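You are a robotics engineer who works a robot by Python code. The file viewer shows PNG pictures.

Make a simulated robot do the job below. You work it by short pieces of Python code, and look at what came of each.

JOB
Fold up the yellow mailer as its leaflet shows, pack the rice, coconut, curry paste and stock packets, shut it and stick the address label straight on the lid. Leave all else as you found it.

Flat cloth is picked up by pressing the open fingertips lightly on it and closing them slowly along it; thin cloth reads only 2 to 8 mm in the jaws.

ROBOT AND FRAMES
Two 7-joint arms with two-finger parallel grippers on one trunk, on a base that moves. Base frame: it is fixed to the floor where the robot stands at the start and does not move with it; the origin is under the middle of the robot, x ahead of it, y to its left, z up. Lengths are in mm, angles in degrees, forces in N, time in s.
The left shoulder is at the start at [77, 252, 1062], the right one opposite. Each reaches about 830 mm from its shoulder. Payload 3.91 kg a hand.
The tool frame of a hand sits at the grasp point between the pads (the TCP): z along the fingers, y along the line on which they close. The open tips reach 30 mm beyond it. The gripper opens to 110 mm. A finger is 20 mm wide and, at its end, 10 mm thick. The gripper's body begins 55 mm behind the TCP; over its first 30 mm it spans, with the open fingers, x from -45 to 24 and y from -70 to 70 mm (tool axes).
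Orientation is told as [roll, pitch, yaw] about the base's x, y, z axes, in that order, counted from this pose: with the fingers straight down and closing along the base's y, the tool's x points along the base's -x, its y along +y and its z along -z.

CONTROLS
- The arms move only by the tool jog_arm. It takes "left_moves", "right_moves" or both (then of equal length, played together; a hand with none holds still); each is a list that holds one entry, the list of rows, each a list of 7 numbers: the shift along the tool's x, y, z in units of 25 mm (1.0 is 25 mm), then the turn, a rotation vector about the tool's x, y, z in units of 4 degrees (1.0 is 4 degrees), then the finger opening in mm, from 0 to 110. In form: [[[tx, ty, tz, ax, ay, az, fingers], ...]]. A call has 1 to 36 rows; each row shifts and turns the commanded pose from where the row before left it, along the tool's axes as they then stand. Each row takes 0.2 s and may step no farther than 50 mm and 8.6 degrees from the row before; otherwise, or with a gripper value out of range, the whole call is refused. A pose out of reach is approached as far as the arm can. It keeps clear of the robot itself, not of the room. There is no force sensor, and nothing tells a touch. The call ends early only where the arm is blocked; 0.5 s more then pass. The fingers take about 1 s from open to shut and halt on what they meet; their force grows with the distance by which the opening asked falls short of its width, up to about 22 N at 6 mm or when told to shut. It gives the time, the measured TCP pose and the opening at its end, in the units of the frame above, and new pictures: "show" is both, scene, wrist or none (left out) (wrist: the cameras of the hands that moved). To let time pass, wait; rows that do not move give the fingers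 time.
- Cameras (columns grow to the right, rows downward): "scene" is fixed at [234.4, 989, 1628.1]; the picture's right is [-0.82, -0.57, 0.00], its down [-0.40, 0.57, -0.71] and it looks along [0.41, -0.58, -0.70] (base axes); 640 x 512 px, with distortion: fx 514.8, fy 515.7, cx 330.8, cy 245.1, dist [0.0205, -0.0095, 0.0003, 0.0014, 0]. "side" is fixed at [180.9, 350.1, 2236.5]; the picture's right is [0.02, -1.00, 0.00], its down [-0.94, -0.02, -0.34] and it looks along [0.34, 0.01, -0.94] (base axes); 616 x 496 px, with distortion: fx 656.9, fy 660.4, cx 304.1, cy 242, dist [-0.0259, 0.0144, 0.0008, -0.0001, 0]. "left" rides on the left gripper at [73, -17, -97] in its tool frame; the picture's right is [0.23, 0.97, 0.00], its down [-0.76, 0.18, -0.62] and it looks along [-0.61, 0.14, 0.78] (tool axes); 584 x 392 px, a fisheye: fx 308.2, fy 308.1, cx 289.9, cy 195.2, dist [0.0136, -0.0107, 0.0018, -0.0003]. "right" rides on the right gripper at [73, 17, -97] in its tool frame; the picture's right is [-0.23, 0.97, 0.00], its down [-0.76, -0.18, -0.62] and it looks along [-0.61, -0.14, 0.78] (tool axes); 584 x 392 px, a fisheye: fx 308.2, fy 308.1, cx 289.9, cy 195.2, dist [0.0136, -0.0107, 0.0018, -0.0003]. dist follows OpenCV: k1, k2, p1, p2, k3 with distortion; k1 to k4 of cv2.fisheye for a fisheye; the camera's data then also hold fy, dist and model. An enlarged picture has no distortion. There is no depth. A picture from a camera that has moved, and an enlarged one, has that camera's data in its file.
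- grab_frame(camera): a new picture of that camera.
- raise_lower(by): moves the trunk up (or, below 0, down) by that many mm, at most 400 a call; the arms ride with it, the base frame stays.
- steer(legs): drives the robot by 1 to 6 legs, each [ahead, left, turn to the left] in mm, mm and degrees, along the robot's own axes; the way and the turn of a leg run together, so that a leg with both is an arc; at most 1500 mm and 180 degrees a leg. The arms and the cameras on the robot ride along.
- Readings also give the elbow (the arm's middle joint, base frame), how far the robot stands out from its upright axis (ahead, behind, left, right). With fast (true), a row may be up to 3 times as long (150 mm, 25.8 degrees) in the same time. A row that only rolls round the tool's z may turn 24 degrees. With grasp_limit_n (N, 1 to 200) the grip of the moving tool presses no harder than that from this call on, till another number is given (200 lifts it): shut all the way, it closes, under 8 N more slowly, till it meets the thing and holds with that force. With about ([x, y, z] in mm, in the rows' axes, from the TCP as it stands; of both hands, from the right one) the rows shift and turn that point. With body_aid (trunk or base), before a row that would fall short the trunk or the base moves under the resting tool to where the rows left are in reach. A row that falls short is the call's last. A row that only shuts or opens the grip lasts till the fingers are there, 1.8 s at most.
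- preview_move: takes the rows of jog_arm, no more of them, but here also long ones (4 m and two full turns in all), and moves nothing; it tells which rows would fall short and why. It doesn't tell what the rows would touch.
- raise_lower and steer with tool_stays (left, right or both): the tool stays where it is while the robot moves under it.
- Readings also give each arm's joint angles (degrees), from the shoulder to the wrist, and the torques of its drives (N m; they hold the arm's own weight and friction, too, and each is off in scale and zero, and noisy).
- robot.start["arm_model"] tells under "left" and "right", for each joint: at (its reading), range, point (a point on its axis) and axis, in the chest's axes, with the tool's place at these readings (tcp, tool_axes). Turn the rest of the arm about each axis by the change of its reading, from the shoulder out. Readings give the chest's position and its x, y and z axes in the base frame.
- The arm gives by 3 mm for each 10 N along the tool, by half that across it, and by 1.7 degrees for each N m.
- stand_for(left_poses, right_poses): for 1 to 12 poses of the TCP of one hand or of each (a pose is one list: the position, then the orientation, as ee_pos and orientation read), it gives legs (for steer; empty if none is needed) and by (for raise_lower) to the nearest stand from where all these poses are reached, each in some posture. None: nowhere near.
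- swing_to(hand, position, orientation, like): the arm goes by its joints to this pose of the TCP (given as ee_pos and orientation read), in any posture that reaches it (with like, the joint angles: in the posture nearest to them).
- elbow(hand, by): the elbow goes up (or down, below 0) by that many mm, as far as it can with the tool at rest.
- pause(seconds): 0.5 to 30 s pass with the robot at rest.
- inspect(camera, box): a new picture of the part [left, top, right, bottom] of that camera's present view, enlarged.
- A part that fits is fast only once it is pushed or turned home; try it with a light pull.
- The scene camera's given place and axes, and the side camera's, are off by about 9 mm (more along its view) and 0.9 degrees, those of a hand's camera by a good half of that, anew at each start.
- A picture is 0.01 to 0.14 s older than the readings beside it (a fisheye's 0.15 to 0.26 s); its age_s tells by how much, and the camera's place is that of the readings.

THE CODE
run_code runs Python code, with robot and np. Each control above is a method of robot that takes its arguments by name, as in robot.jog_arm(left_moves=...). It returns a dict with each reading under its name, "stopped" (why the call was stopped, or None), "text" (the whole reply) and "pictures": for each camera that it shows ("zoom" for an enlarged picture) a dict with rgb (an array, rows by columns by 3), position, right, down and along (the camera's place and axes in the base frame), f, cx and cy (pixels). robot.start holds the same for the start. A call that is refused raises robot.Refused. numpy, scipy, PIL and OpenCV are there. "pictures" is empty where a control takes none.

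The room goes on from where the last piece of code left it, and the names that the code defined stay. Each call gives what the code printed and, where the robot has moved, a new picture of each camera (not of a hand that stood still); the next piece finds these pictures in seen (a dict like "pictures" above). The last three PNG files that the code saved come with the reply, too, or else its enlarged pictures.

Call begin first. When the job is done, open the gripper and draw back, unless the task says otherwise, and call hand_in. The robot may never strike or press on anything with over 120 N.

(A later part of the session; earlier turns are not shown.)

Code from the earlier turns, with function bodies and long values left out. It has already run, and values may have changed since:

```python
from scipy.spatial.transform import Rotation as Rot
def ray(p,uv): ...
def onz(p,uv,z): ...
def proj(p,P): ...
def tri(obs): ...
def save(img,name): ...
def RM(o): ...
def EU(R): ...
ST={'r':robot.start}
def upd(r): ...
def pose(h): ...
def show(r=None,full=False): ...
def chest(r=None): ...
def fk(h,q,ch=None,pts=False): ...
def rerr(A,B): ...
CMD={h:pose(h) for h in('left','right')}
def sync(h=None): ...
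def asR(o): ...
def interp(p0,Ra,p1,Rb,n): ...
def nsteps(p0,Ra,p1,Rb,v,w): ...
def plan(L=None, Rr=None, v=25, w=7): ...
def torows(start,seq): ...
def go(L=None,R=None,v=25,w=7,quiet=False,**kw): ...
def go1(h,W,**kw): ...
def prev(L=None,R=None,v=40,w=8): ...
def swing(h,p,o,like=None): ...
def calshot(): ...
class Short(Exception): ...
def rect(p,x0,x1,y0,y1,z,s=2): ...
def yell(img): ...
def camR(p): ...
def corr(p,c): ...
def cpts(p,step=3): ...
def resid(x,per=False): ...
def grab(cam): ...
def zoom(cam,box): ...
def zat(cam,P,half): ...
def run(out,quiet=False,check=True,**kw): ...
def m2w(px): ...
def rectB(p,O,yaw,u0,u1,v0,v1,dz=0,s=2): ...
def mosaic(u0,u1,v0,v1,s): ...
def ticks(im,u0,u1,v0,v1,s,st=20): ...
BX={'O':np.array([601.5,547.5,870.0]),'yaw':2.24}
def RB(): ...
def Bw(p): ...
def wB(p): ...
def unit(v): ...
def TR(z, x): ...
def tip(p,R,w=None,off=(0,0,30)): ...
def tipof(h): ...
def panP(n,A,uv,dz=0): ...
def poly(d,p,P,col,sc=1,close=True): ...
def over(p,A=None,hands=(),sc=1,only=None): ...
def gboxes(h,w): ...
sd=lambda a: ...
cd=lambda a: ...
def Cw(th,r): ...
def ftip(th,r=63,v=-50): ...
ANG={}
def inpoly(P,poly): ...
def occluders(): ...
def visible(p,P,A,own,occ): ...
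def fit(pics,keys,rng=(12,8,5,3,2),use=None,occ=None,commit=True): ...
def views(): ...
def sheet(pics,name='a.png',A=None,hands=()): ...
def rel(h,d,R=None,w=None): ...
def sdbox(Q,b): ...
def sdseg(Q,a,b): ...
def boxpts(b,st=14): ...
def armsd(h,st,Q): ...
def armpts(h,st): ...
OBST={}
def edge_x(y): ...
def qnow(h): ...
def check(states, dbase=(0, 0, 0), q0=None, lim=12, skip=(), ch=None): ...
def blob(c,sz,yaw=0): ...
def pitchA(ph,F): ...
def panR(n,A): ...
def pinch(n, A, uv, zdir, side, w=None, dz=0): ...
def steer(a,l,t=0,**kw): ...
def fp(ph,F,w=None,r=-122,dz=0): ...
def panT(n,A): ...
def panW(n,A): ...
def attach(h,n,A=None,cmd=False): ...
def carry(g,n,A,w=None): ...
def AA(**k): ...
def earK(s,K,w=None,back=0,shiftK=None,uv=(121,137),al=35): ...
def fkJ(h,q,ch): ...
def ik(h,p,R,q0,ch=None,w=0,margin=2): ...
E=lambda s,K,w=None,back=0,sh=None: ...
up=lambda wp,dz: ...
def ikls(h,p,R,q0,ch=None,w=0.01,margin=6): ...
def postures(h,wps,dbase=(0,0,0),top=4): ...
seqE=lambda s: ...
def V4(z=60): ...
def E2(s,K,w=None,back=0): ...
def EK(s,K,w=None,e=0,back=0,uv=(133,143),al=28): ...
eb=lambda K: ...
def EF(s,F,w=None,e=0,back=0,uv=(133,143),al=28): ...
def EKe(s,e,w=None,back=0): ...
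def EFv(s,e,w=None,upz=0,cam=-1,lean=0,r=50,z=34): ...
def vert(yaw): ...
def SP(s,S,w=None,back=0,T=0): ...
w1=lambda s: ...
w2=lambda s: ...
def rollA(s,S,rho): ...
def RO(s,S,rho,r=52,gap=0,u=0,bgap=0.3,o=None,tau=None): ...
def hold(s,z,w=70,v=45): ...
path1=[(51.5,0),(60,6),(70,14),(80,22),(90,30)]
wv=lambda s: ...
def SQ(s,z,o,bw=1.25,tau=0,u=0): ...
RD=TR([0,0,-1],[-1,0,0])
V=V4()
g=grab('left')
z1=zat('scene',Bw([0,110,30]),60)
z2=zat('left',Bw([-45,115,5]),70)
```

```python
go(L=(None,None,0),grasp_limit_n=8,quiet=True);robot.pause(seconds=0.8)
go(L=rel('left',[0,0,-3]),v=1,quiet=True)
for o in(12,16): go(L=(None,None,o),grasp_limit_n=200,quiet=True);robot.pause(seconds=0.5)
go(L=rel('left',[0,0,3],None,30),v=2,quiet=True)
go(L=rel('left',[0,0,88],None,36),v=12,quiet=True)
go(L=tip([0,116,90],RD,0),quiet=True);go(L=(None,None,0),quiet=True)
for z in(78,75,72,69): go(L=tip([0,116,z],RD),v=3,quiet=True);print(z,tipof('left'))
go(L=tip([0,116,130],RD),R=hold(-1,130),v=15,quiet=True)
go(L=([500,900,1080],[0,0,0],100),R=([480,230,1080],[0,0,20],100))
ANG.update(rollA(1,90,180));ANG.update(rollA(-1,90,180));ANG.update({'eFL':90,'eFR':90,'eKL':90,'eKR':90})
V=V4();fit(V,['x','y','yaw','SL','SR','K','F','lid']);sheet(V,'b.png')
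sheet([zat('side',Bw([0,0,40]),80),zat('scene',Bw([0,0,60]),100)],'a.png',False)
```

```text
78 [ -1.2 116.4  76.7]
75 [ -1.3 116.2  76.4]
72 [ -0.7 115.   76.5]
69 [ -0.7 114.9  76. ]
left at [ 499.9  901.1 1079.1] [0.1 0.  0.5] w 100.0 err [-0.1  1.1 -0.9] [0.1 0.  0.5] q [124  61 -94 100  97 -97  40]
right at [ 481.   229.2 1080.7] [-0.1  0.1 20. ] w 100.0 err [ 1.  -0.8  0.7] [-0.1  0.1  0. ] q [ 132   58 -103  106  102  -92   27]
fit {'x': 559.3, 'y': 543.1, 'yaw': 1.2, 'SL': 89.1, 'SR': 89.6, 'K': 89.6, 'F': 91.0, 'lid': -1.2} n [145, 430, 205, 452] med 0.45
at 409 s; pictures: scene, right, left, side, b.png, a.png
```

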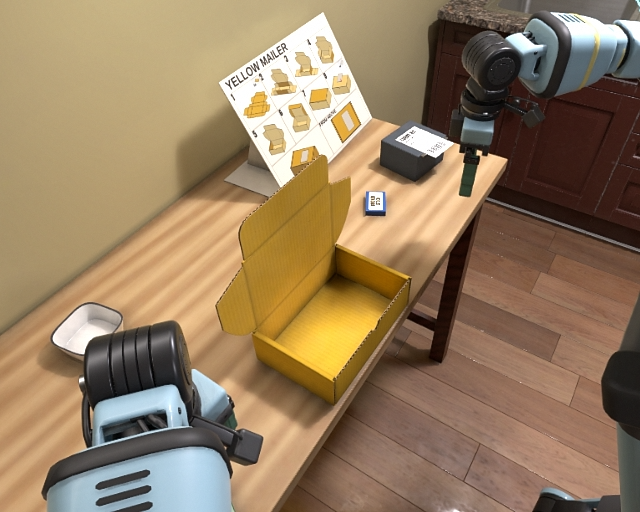

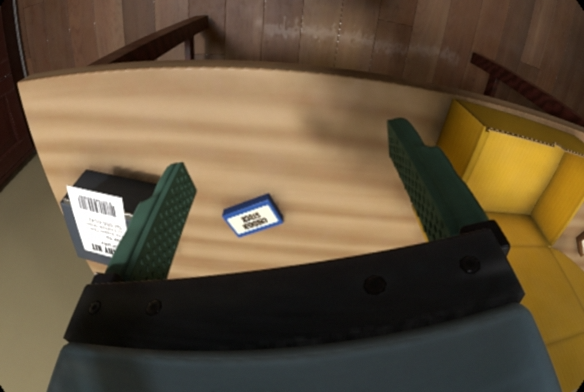

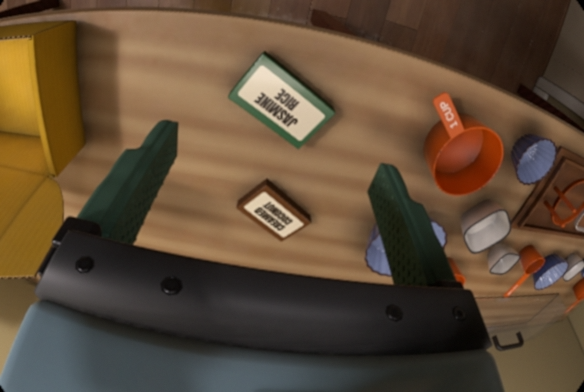

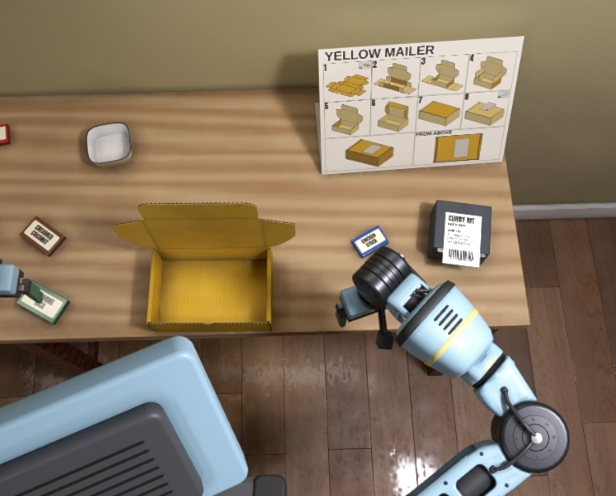

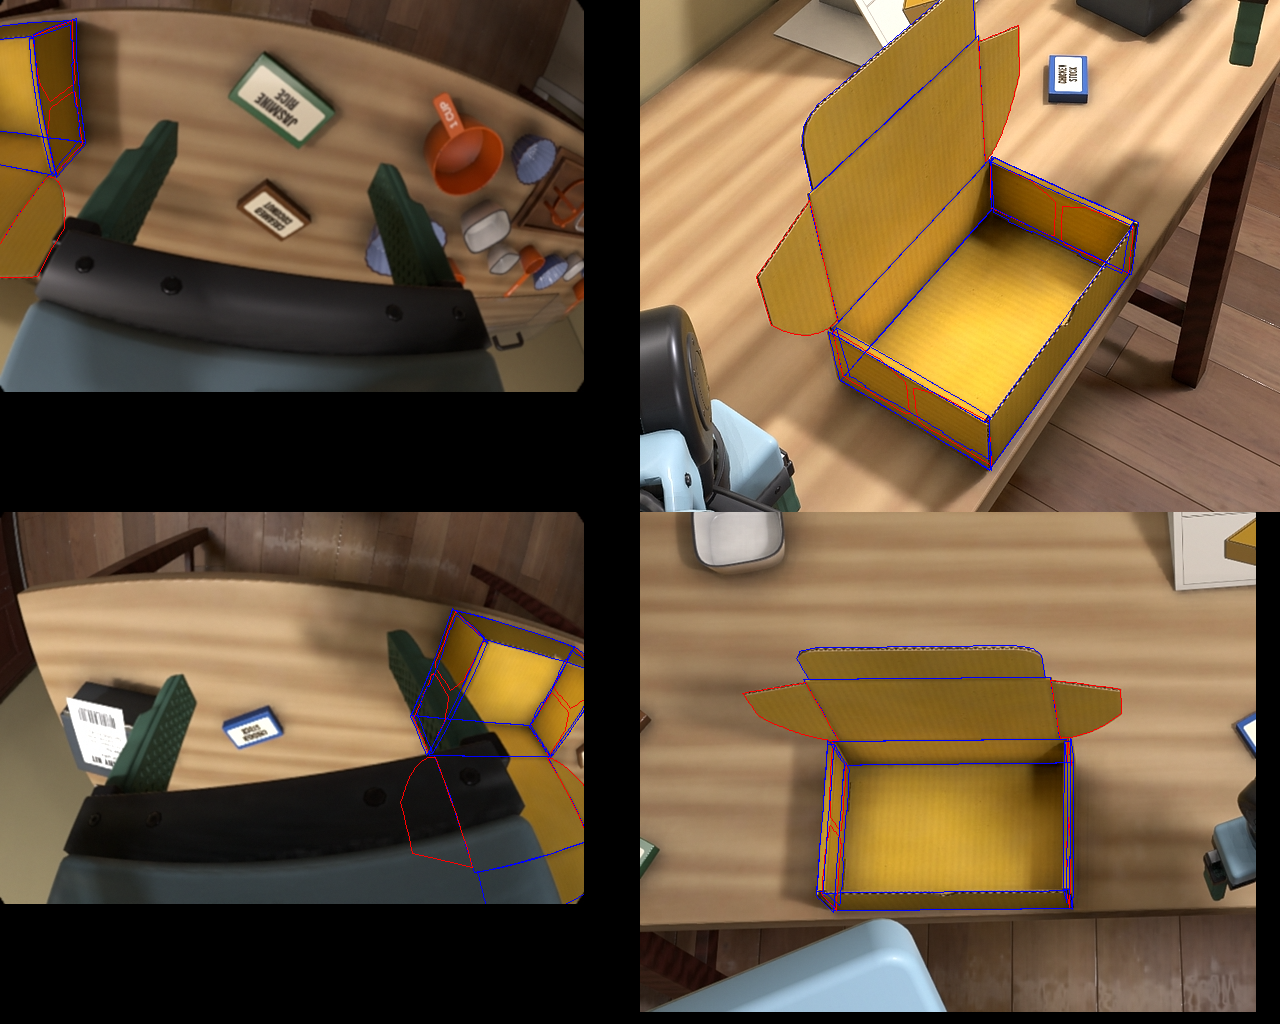

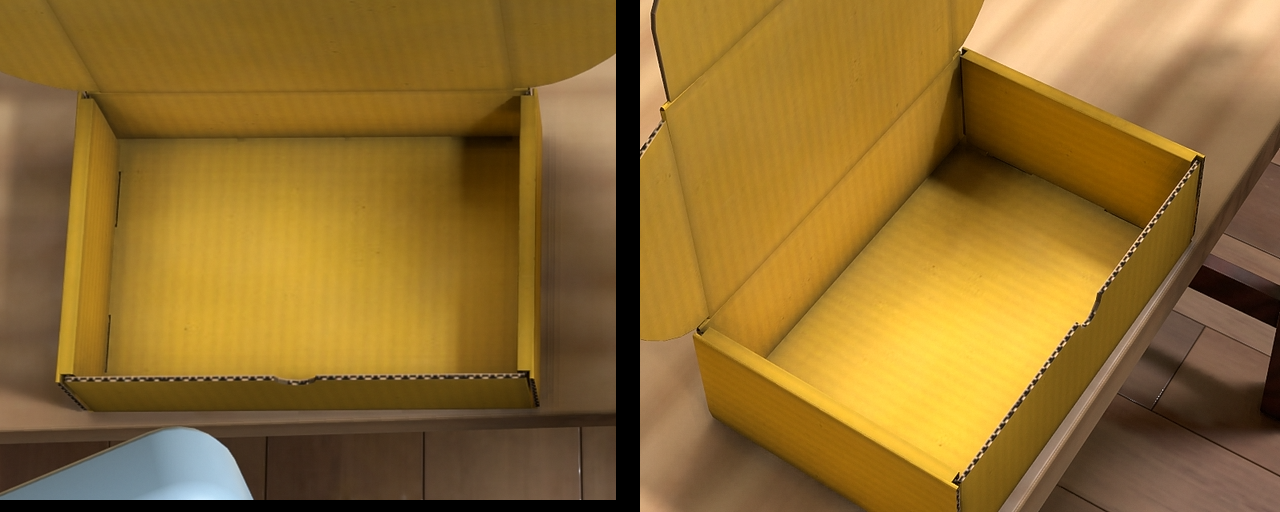

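```python
gl=grab('left');gr=grab('right')
ZL={'rice':zat('left',[532,901,895],70),'coco':zat('left',[682,926,890],55),'stock':zat('right',[679,209,885],50)}
go(L=([400,1000,1120],[0,0,0]),R=([420,120,1120],[0,0,20]))
ZS={k:zat('side',P,42) for k,P in(('rice',[532,901,895]),('coco',[682,926,890]),('stock',[679,209,885]),('paste',[935,1060,885]))}
sheet([ZS['rice'],ZL['rice'],ZS['coco'],ZL['coco']],'a.png',False);sheet([ZS['stock'],ZL['stock'],ZS['paste'],grab('left')],'b.png',False)
```

```text
left at [ 397.6  999.1 1119.2] [ 0.1 -0.2  0.3] w 100.0 err [-2.4 -0.9 -0.8] [ 0.1 -0.2  0.3] q [ 128   83  -88  112   99 -107   31]
right at [ 418.6  119.2 1120.7] [-0.1  0.1 20. ] w 100.0 err [-1.4 -0.8  0.7] [-0.1  0.1  0. ] q [ 137   76  -99  111  102 -104   15]
at 411 s; pictures: scene, right, left, side, a.png, b.png
```

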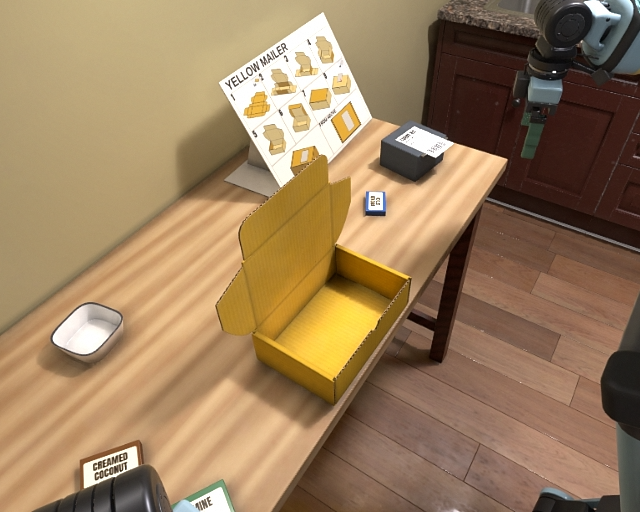

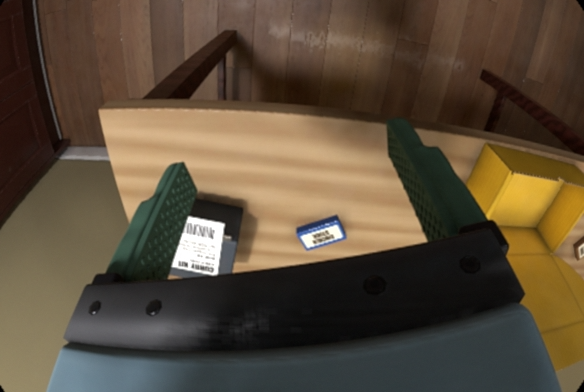

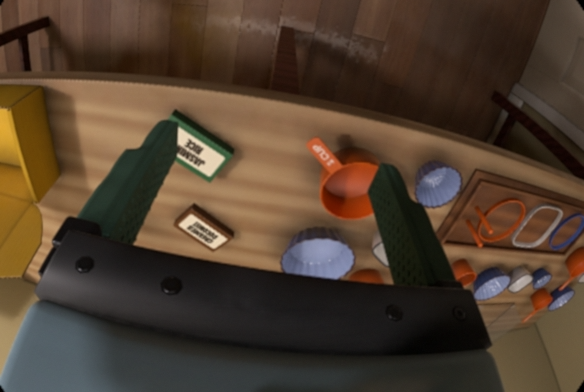

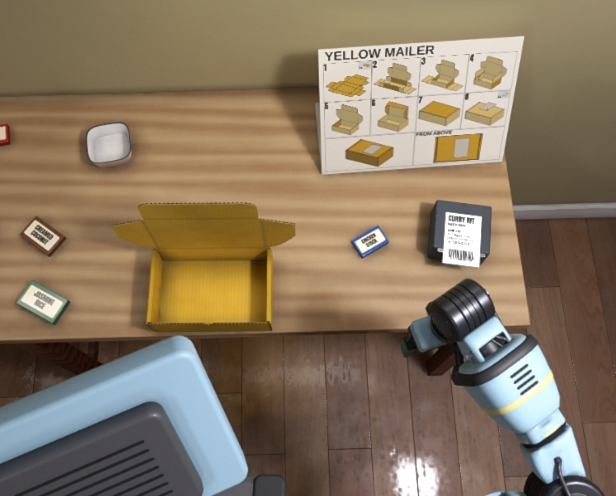

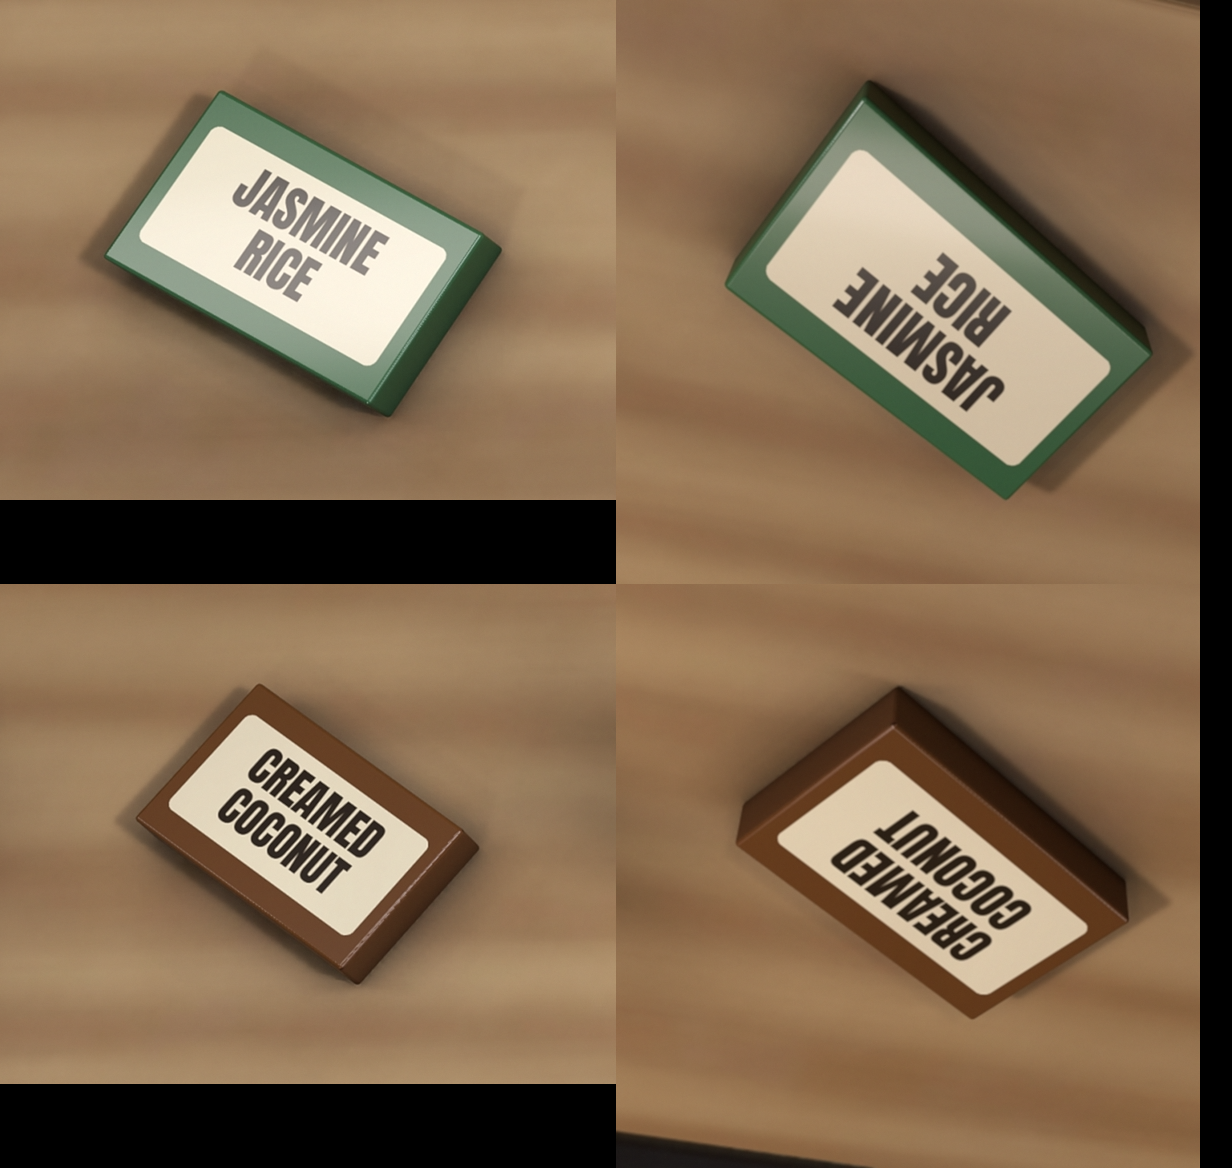

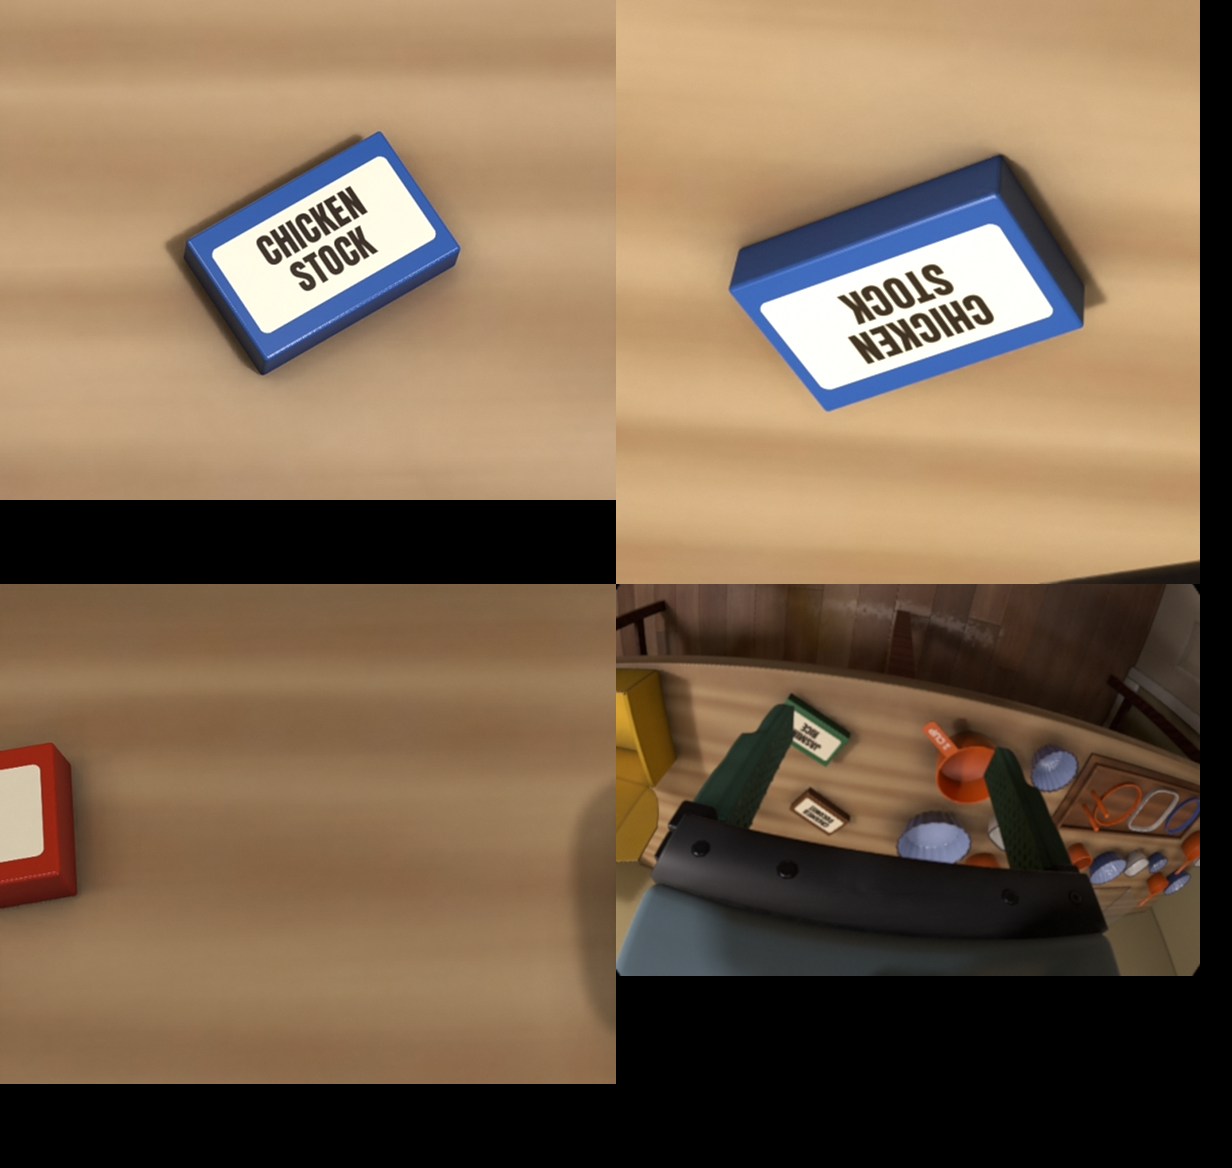

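```python
cs={'rice':([(219,90),(482,234),(368,403),(104,256)],[(1007,500),(724,285),(863,98),(1152,352)],0),
'coco':([(259,683),(462,830),(340,968),(135,818)],[(973,1019),(735,843),(894,724),(1128,920)],584),
'stock':([(187,242),(381,131),(460,248),(267,360)],[(1084,326),(827,412),(729,288),(996,194)],0)}
PK={}
def packet(P):
    P=np.array(P);c=P.mean(0);a=(P[1]-P[0]+P[2]-P[3])/2;b=(P[3]-P[0]+P[2]-P[1])/2
    return dict(c=c,L=np.linalg.norm(a),W=np.linalg.norm(b),H=c[2]-870,yaw=np.degrees(np.arctan2(a[1],a[0])))
for k,(a,b,oy) in cs.items():
    T=[tri([(ZS[k],(p[0],p[1]-oy)),(ZL[k],(q[0]-616,q[1]-oy))]) for p,q in zip(a,b)]
    print(k,np.array([t[0] for t in T]),[round(t[1][0],1) for t in T]);PK[k]=packet([t[0] for t in T]);print(PK[k])
    o={'rice':((482,234),(502,250)),'coco':((462,246),(479,263)),'stock':((267,360),(262,376))}[k]
    bot=onz(ZS[k],o[1],870);v=ray(ZS[k],o[0])[0];c=ZS[k]['position'];t=((bot-c)[:2]@v[:2])/(v[:2]@v[:2]);print(' height by edge',(c+v*t)[2]-870)
```

```text
rice [[584.  938.5 887. ]
 [539.9 853.6 888.6]
 [489.2 879.7 888.8]
 [533.2 965.  884.9]] [0.0, 0.3, 0.2, 0.3]
{'c': array([536.6, 909.2, 887.3]), 'L': np.float64(95.85282875191541), 'W': np.float64(57.17927582004118), 'H': np.float64(17.34292387384812), 'yaw': np.float64(-117.36692945360682)}
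 height by edge 17.551792356875694
coco [[734.3 952.7 885.5]
 [686.  882.7 885.9]
 [641.4 913.5 885.7]
 [689.2 983.3 885.8]] [0.3, 0.3, 0.1, 0.0]
{'c': array([687.7, 933. , 885.8]), 'L': np.float64(84.77758805817639), 'W': np.float64(54.330711981273694), 'H': np.float64(15.752388937009073), 'yaw': np.float64(-124.49315078399098)}
 height by edge 14.819471788463034
stock [[679.7 247.9 890.8]
 [716.2 189.2 890.6]
 [679.5 166.3 889.1]
 [642.7 224.6 890.8]] [0.5, 0.8, 0.6, 0.5]
{'c': array([679.5, 207. , 890.3]), 'L': np.float64(69.06058475549521), 'W': np.float64(43.53258133682236), 'H': np.float64(20.333323817155815), 'yaw': np.float64(-57.93761613168379)}
 height by edge 14.885183173671066
at 411 s; pictures: none, as the robot has not moved
```

```python
ANG.update({'SL':89.7,'SR':89.7,'lid':-0.8})
OBST['rice']=blob([536.6,909.2,870],[96,57,18],62.6);OBST['coco']=blob([687.7,933,870],[85,54,16],55.5);OBST['stock']=blob([679.5,207,870],[69,44,17],-58)
steer(90,0)
def T3(x,y,z,yaw,w=None): return (np.array([x,y,z+30.]),RM([0,0,yaw]),w)
c=PK['rice']['c']
go(L=[T3(c[0],c[1],990,30,85),T3(c[0],c[1],915,62.6,85)])
go(L=T3(c[0],c[1],873.5,62.6),v=10)
go(L=(None,None,66),quiet=True);go(L=(None,None,0))
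go(L=T3(c[0],c[1],990,62.6),v=15)
p=Bw([10,45,0])
go(L=[T3(555,780,995,15),T3(p[0],p[1],995,BX['yaw'])],v=20)
V=V4();fit(V,['x','y','yaw']);sheet(V,'b.png')
```

```text
base [104.7, 540.0, -0.3] stopped None
left at [539.8 908.2 945.2] [ 0.1 -0.1 62.8] w 85.0 err [ 3.2 -1.   0.2] [0.1 0.  0.2] q [108  69 -98 112  86 -82 106]
left at [538.3 908.6 904.6] [ 0.2 -0.3 62.6] w 85.0 err [ 1.7 -0.6  1.1] [0.4 0.  0. ] q [ 106   68 -102  111   82  -76  107]
left at [538.3 908.6 904.6] [ 0.2 -0.3 62.6] w 57.4 err [ 1.7 -0.6  1.1] [0.4 0.  0. ] q [ 106   68 -102  111   82  -76  106]
left at [ 537.4  909.9 1020.8] [ 0.1 -0.1 62.7] w 57.4 err [0.8 0.7 0.8] [0.1 0.  0.1] q [119  71 -96 114  93 -91 106]
left at [ 569.7  587.8 1024.6] [0.  0.2 1.3] w 57.4 err [ 1.4 -0.5 -0.4] [-0.   0.2  0.1] q [116  20 -92  98  95 -89  79]
fit {'x': 561.2, 'y': 542.7, 'yaw': 0.9} n [172, 137, 199, 241] med 0.79
at 425 s; pictures: scene, right, left, side, b.png
```

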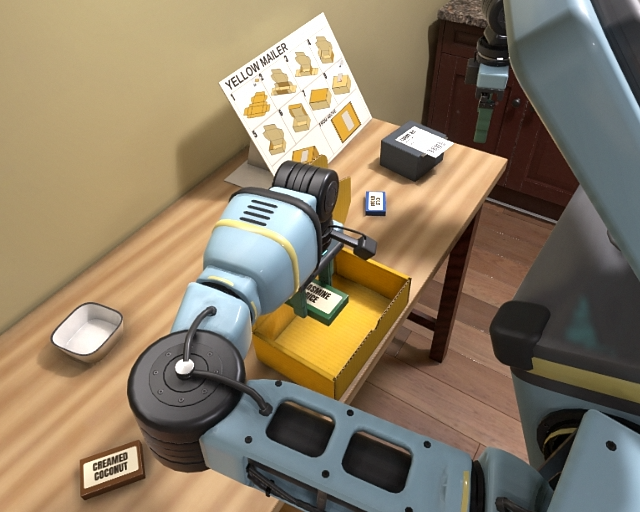

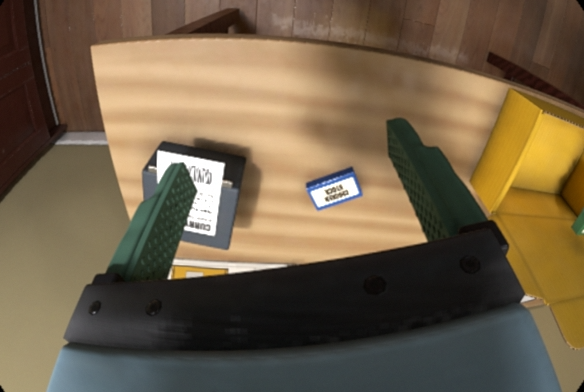

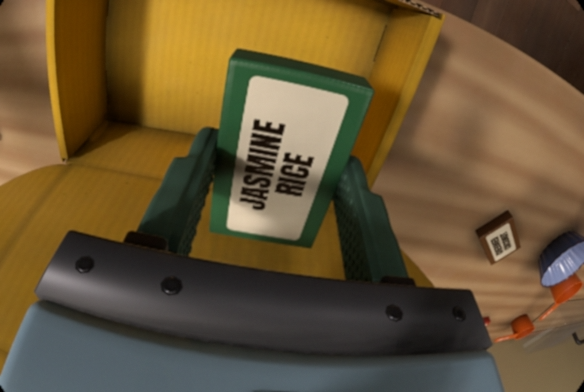

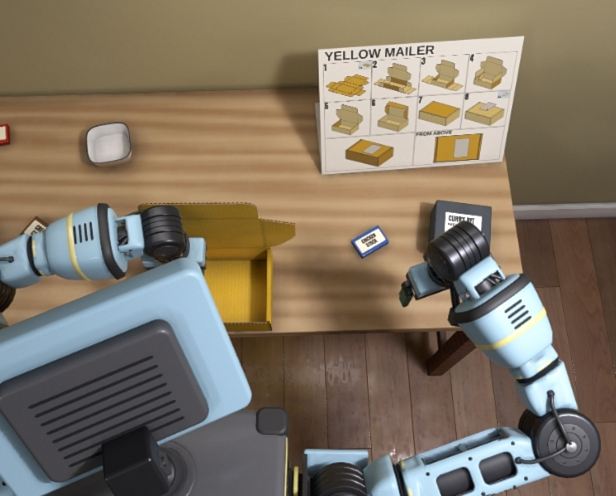

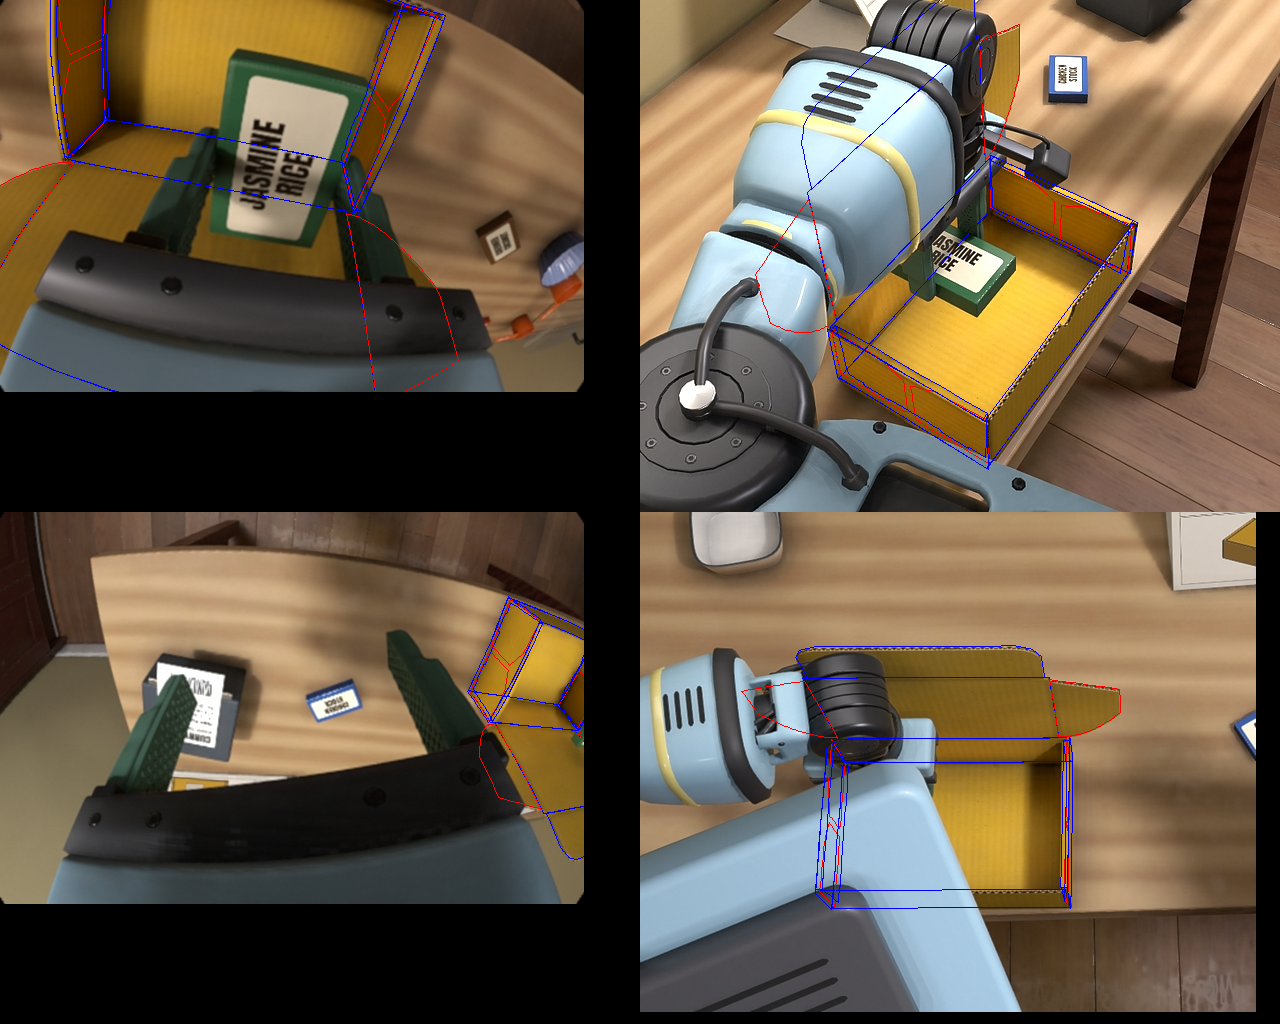

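```python
BX['O'][:2]=[559.6,543];BX['yaw']=1.2
def BT(u,v,z,w=None,yaw=0): p=Bw([u,v,0]);return T3(p[0],p[1],870+z,BX['yaw']+yaw,w)
check([('rice',ANG,BT(8,45,6.5,70),None)])
go(L=BT(8,45,25),v=15,quiet=True);go(L=BT(8,45,6.6),v=5)
go(L=(None,None,70));go(L=BT(8,45,125),v=15,quiet=True)
c=PK['coco']['c']
go(L=[T3(560,800,1000,20,82),T3(c[0],c[1],990,55.5),T3(c[0],c[1],915,55.5)])
go(L=T3(c[0],c[1],873.5,55.5),v=10)
go(L=(None,None,63),quiet=True);go(L=(None,None,0))
go(L=T3(c[0],c[1],990,55.5),v=15)
check([('a',ANG,T3(555,860,995,15),None),('b',ANG,BT(4,100,125),None),('c',ANG,BT(8,-42,125),None),('d',ANG,BT(8,-42,6.5,66),None)])
go(L=[T3(555,860,995,15),BT(4,100,125),BT(8,-42,125)],v=20)
sheet([grab('left'),zat('scene',Bw([0,0,60]),130)],'a.png',False)
```

```text
rice l[106, 20, -100, 96, 84, -79, 79]
left at [569.  588.4 905.7] [0.  0.2 1.3] w 57.4 err [ 2.3  0.2 -0.9] [-0.   0.2  0.1] q [ 106   19 -100   96   84  -79   79]
left at [569.5 587.  906.2] [0.  0.1 1.3] w 70.3 err [ 2.8 -1.2 -0.4] [-0.   0.1  0.1] q [ 106   19 -100   96   84  -79   79]
left at [689.3 934.1 943.5] [-0.  -0.1 55.5] w 82.3 err [ 1.6  1.1 -1.5] [ 0.1 -0.1  0. ] q [108  48 -95  71  90 -82  78]
left at [690.5 934.9 902.9] [ 0.   0.  55.4] w 82.3 err [ 2.8  1.9 -0.6] [ 0.   0.  -0.1] q [104  47 -97  68  90 -78  77]
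left at [690.4 934.9 903. ] [ 0.   0.1 55.4] w 54.3 err [ 2.7  1.9 -0.5] [-0.1  0.1 -0.1] q [104  47 -97  68  90 -78  77]
left at [ 689.1  934.3 1021.1] [ 0.   0.1 55.4] w 54.3 err [1.4 1.3 1.1] [-0.1  0.1 -0.1] q [116  49 -94  72  93 -90  78]
a l[118, 62, -94, 112, 94, -91, 65]
b l[118, 30, -94, 105, 96, -88, 76]
c l[118, 6, -95, 86, 97, -87, 81]
d l[107, 5, -102, 84, 88, -78, 81]
left at [ 570.1  501.9 1025.9] [-0.2  0.   1.7] w 54.3 err [1.6 0.7 0.9] [-0.2 -0.   0.5] q [116   6 -92  86  95 -89  81]
at 446 s; pictures: scene, left, side, a.png
```

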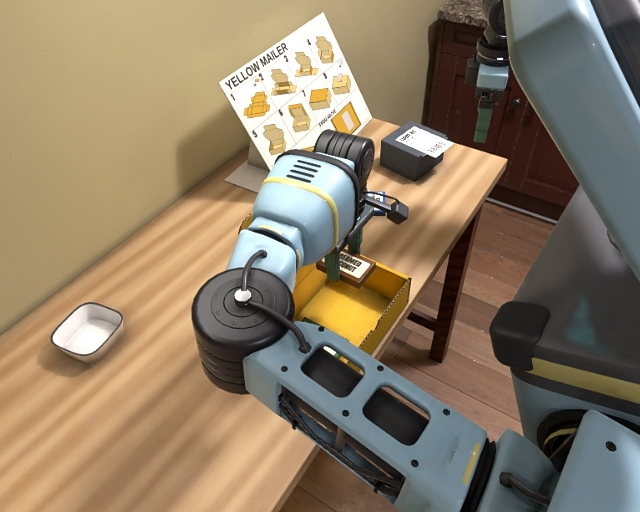

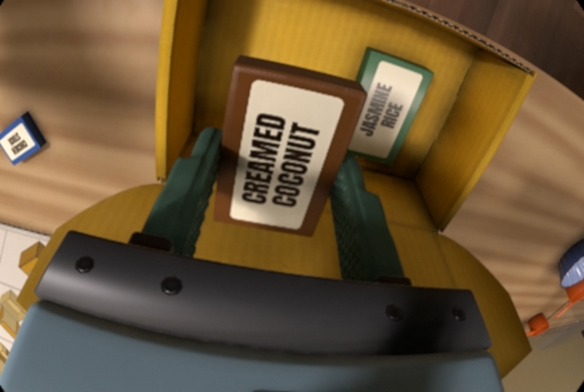

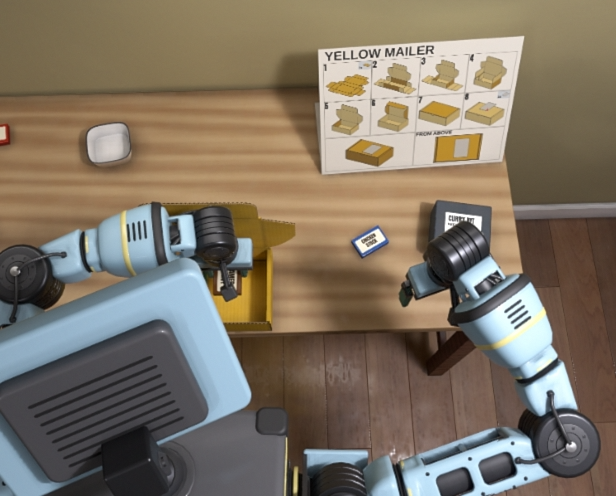

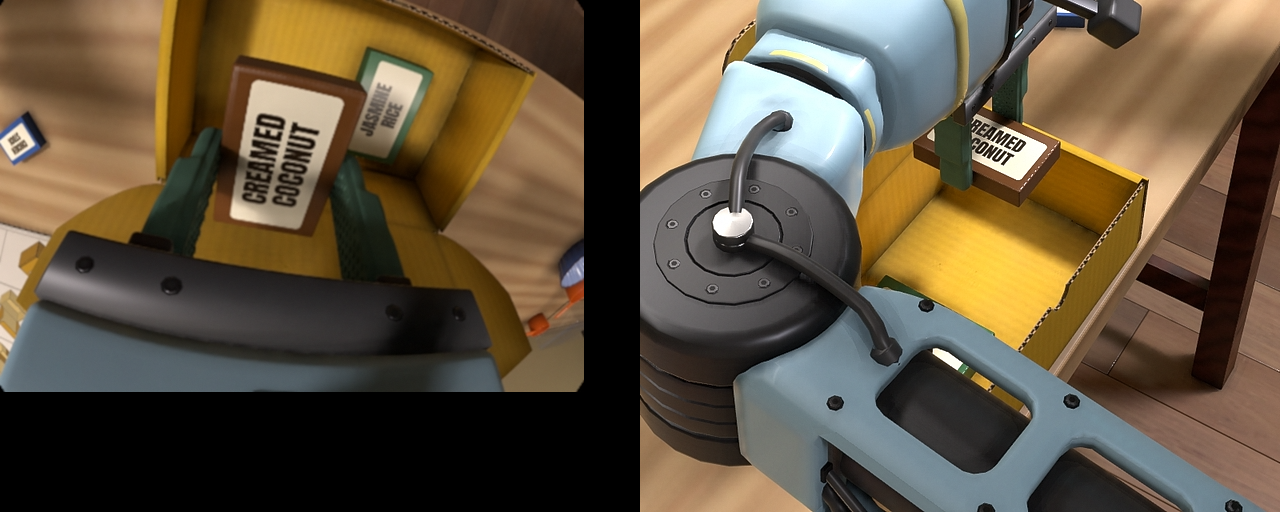

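```python
go(L=BT(8,-42,25),v=15,quiet=True);go(L=BT(8,-42,6),v=5)
go(L=(None,None,66));go(L=BT(8,-42,125),v=15,quiet=True)
go(L=[BT(0,150,135),T3(560,850,1040,0,100)],R=[T3(480,120,1090,20),T3(430,120,1090,20)])
steer(60,250)
def TP(x,y,z,yaw,tilt,w=None):
    R=Rot.from_euler('z',yaw,degrees=True).as_matrix()@RM([0,-tilt,0]);return (np.array([x,y,z])-R[:,2]*30,R,w)
go(L=TP(850,1090,1000,0,15,105))
g=grab('left');zp=zat('left',[935,1095,885],60);sheet([g,zp],'a.png',False);show(full=True)
```

```text
left at [570.8 500.7 906.4] [-0.   0.1  1.6] w 54.3 err [ 2.3 -0.5  0.4] [-0.   0.1  0.4] q [ 106    5 -100   83   86  -79   81]
left at [570.7 500.6 906.3] [0.1 0.1 1.5] w 66.2 err [ 2.2 -0.6  0.3] [0.1 0.1 0.3] q [ 106    5 -100   83   86  -79   81]
left at [ 561.5  851.4 1068.9] [-0.1  0.2 -0.1] w 100.3 err [ 1.5  1.4 -1.1] [-0.1  0.2 -0.1] q [121  60 -91 110  98 -96  50]
right at [ 430.7  121.2 1119.9] [-0.1  0.1 20. ] w 100.0 err [ 0.7  1.2 -0.1] [-0.1  0.1  0. ] q [ 138   88  -95  125  104 -108   19]
base [160.9, 797.0, -0.4] stopped None
left at [ 842.9 1091.1 1029.2] [  0.  -15.1  -0.2] w 104.9 err [0.7 1.1 0.2] [-0.  -0.1 -0.2] q [114  34 -91  61  85 -78  28]
t 460.8 stopped None
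  left [842.9, 1091.1, 1029.2] [0.0, -15.1, -0.2] w 104.9 q [113.8, 34.3, -91.1, 61.2, 84.7, -78.0, 27.8] elb [506.7, 1205.5, 1202.5]
  right [490.1, 369.9, 1120.4] [-0.2, 0.1, 20.0] w 100.0 q [138.8, 87.6, -94.5, 125.1, 104.8, -108.3, 19.4] elb [249.7, 207.7, 1208.3]
  base [161.0, 797.4, -0.4] chest [195.4, 792.0, 1196.3] [0.3582, -0.002, 0.9337] trunk [-449.0, 65.0] out [705.0, 280.0, 480.0, 651.0]
at 461 s; pictures: scene, right, left, side, a.png
```

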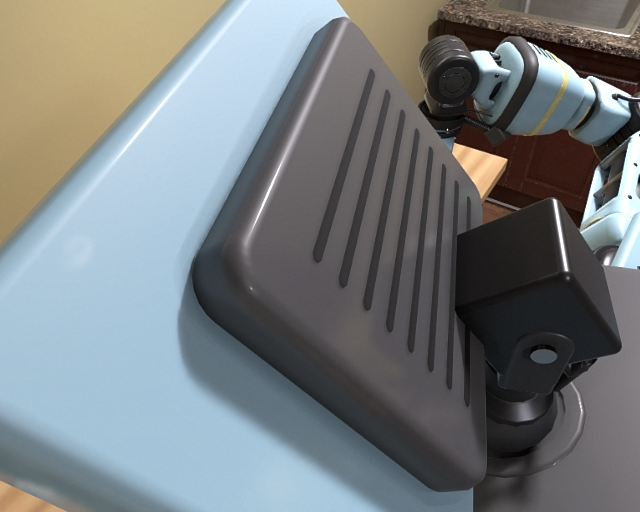

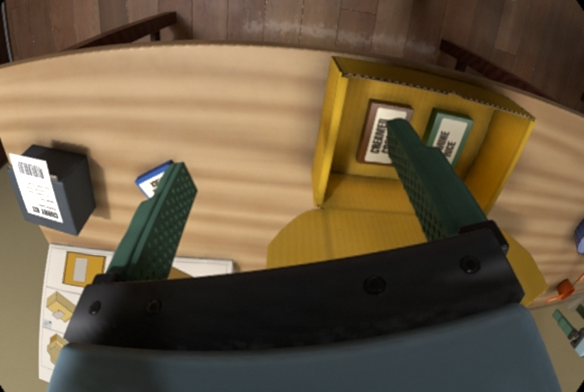

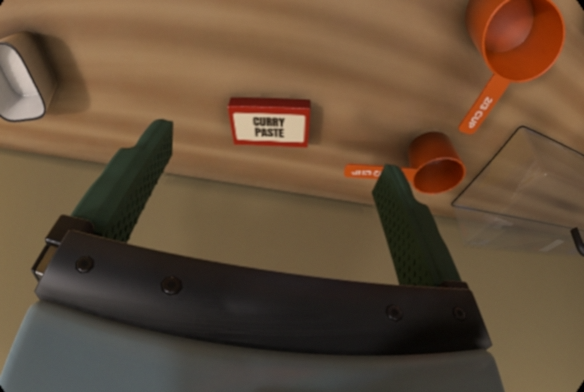

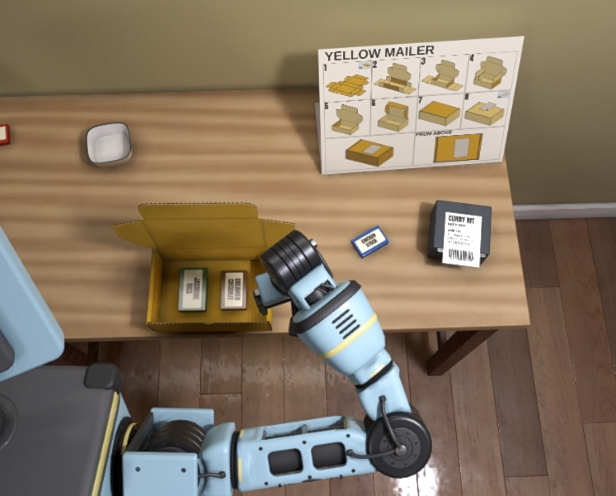

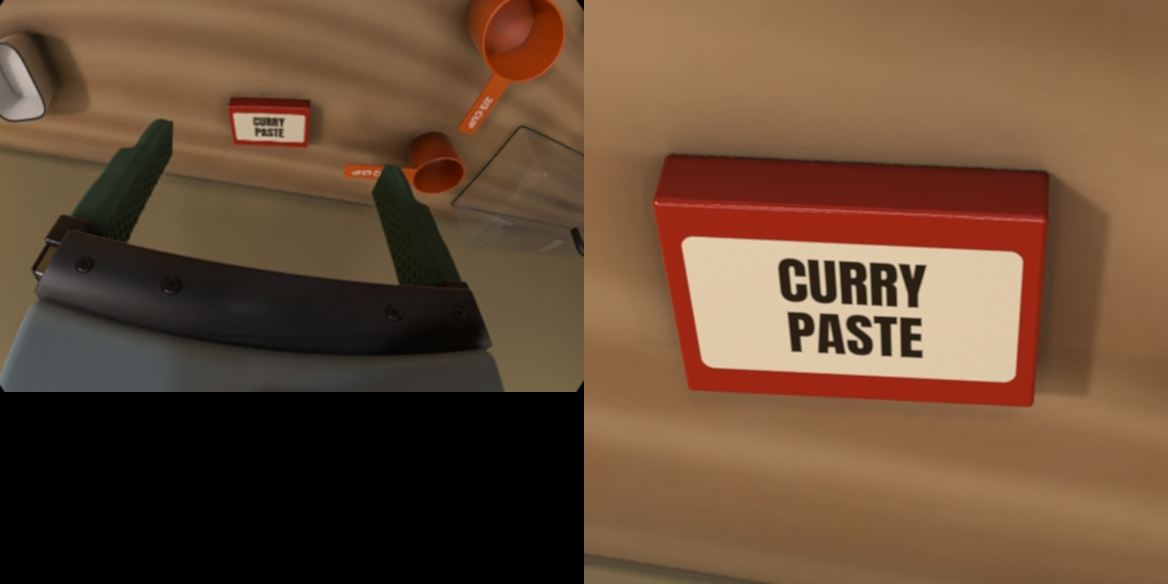

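```python
top=[(655-584,202),(1049-584,219),(1034-584,407),(688-584,391)]
for H in(15,17): print(packet(onz(zp,top,870+H)))
print(onz(zp,[(667-584,154),(1048-584,171)],870),onz(zp,top[:2],886))
print(tri([(zp,top[0]),(ZS['paste'],(59,875-584))]),tri([(zp,top[3]),(ZS['paste'],(53,743-584))]))
print('cup handle',onz(g,[(346,171),(412,165)],905),'wall',onz(zp,[(10,556)],870))
PK['paste']=packet(onz(zp,top,886));c=PK['paste']['c'];yw=PK['paste']['yaw']-90
for tilt in(15,22): prev(L=[TP(c[0]-10,c[1],915,yw,tilt,105),TP(c[0],c[1],876,yw,tilt)])
```

```text
{'c': array([ 938. , 1090.1,  885. ]), 'L': np.float64(75.37730037289795), 'W': np.float64(49.75898111779914), 'H': np.float64(15.0), 'yaw': np.float64(101.93560749281285)}
{'c': array([ 936.2, 1090. ,  887. ]), 'L': np.float64(74.69549271040388), 'W': np.float64(49.30889794373785), 'H': np.float64(17.0), 'yaw': np.float64(101.93560749281286)}
[[ 921.4 1048.1  870. ]
 [ 906.1 1121.5  870. ]] [[ 920.5 1048.5  886. ]
 [ 905.1 1121.6  886. ]]
(array([ 920.2, 1048.5,  886.1]), [0.19344426702060527, 0.19344426702039969]) (array([ 968.2, 1058.2,  886.8]), [0.06130794894483489, 0.06130794894481871])
cup handle [[ 955.7 1172.1  905. ]
 [ 927.1 1232.7  905. ]] wall [1055.3 1036.2  870. ]
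5 rows: left hand would fall short: row 3, 4, 5 (row 3: the arm is stretched; short by 26.0 mm and 3.0 degrees; the last pose is in reach with the trunk moved by -100.0 mm; with body_aid the robot looks for a place from which the rows are in reach)
5 rows: left hand would fall short: row 4, 5 (row 4: the arm is stretched; short by 5.0 mm and 0.0 degrees; the last pose is in reach with the trunk moved by -50.0 mm; with body_aid the robot looks for a place from which the rows are in reach)
at 461 s; pictures: scene, side
```

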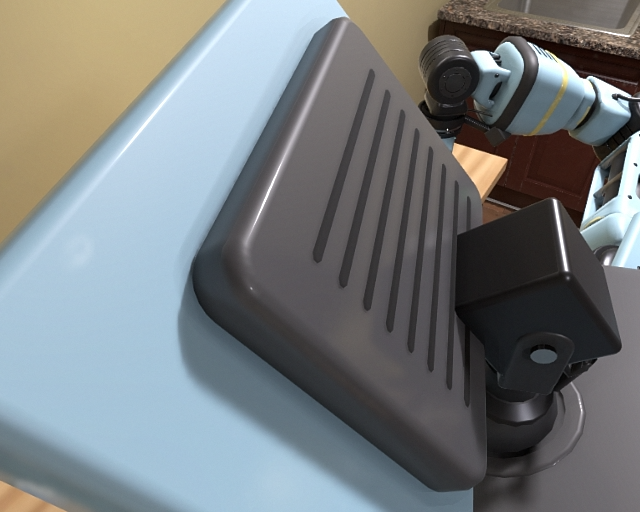

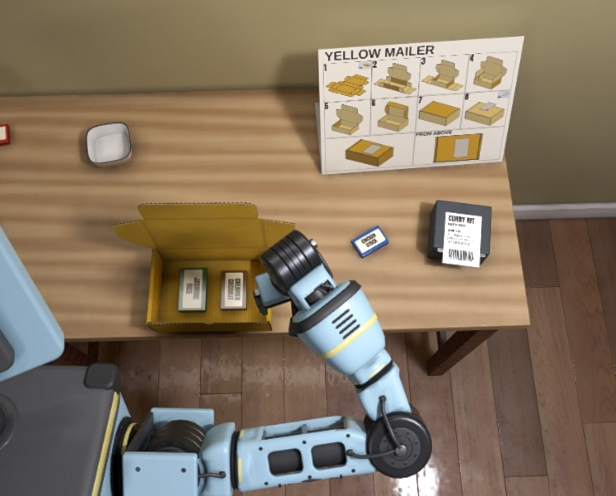

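```python
go(L=[TP(c[0]-25,c[1]-4,960,yw,30,94),TP(c[0]-10,c[1]-2,905,yw,30)])
g=grab('left')
go(L=TP(c[0]+2,c[1],878.5,yw,30),v=6)
go(L=(None,None,83),quiet=True);go(L=(None,None,0))
go(L=[TP(c[0]-5,c[1],930,yw,30),TP(850,1085,1000,yw,30),TP(600,1060,1010,1.2,30)],v=20)
sheet([g,grab('left')],'a.png',False)
```

```text
left at [ 912.6 1086.3  929.9] [ -0.3 -30.   12.3] w 94.1 err [ 0.2  1.4 -1.1] [-0.3 -0.1  0.2] q [103  24 -94  45  70 -56  41]
left at [ 925.  1087.7  903.2] [ -0.2 -30.   12.3] w 94.1 err [ 0.6  0.8 -1.3] [-0.2 -0.   0.3] q [100  18 -92  33  72 -53  34]
left at [ 925.  1087.7  903.2] [ -0.2 -30.   12.3] w 74.1 err [ 0.6  0.8 -1.3] [-0.2 -0.   0.3] q [100  18 -92  33  72 -53  34]
left at [ 585.3 1060.7 1033.9] [ -0.1 -30.1   1.3] w 74.1 err [ 0.3  1.  -2.1] [-0.1 -0.1  0. ] q [116  68 -94 140  63 -81  76]
at 470 s; pictures: scene, left, side, a.png
```

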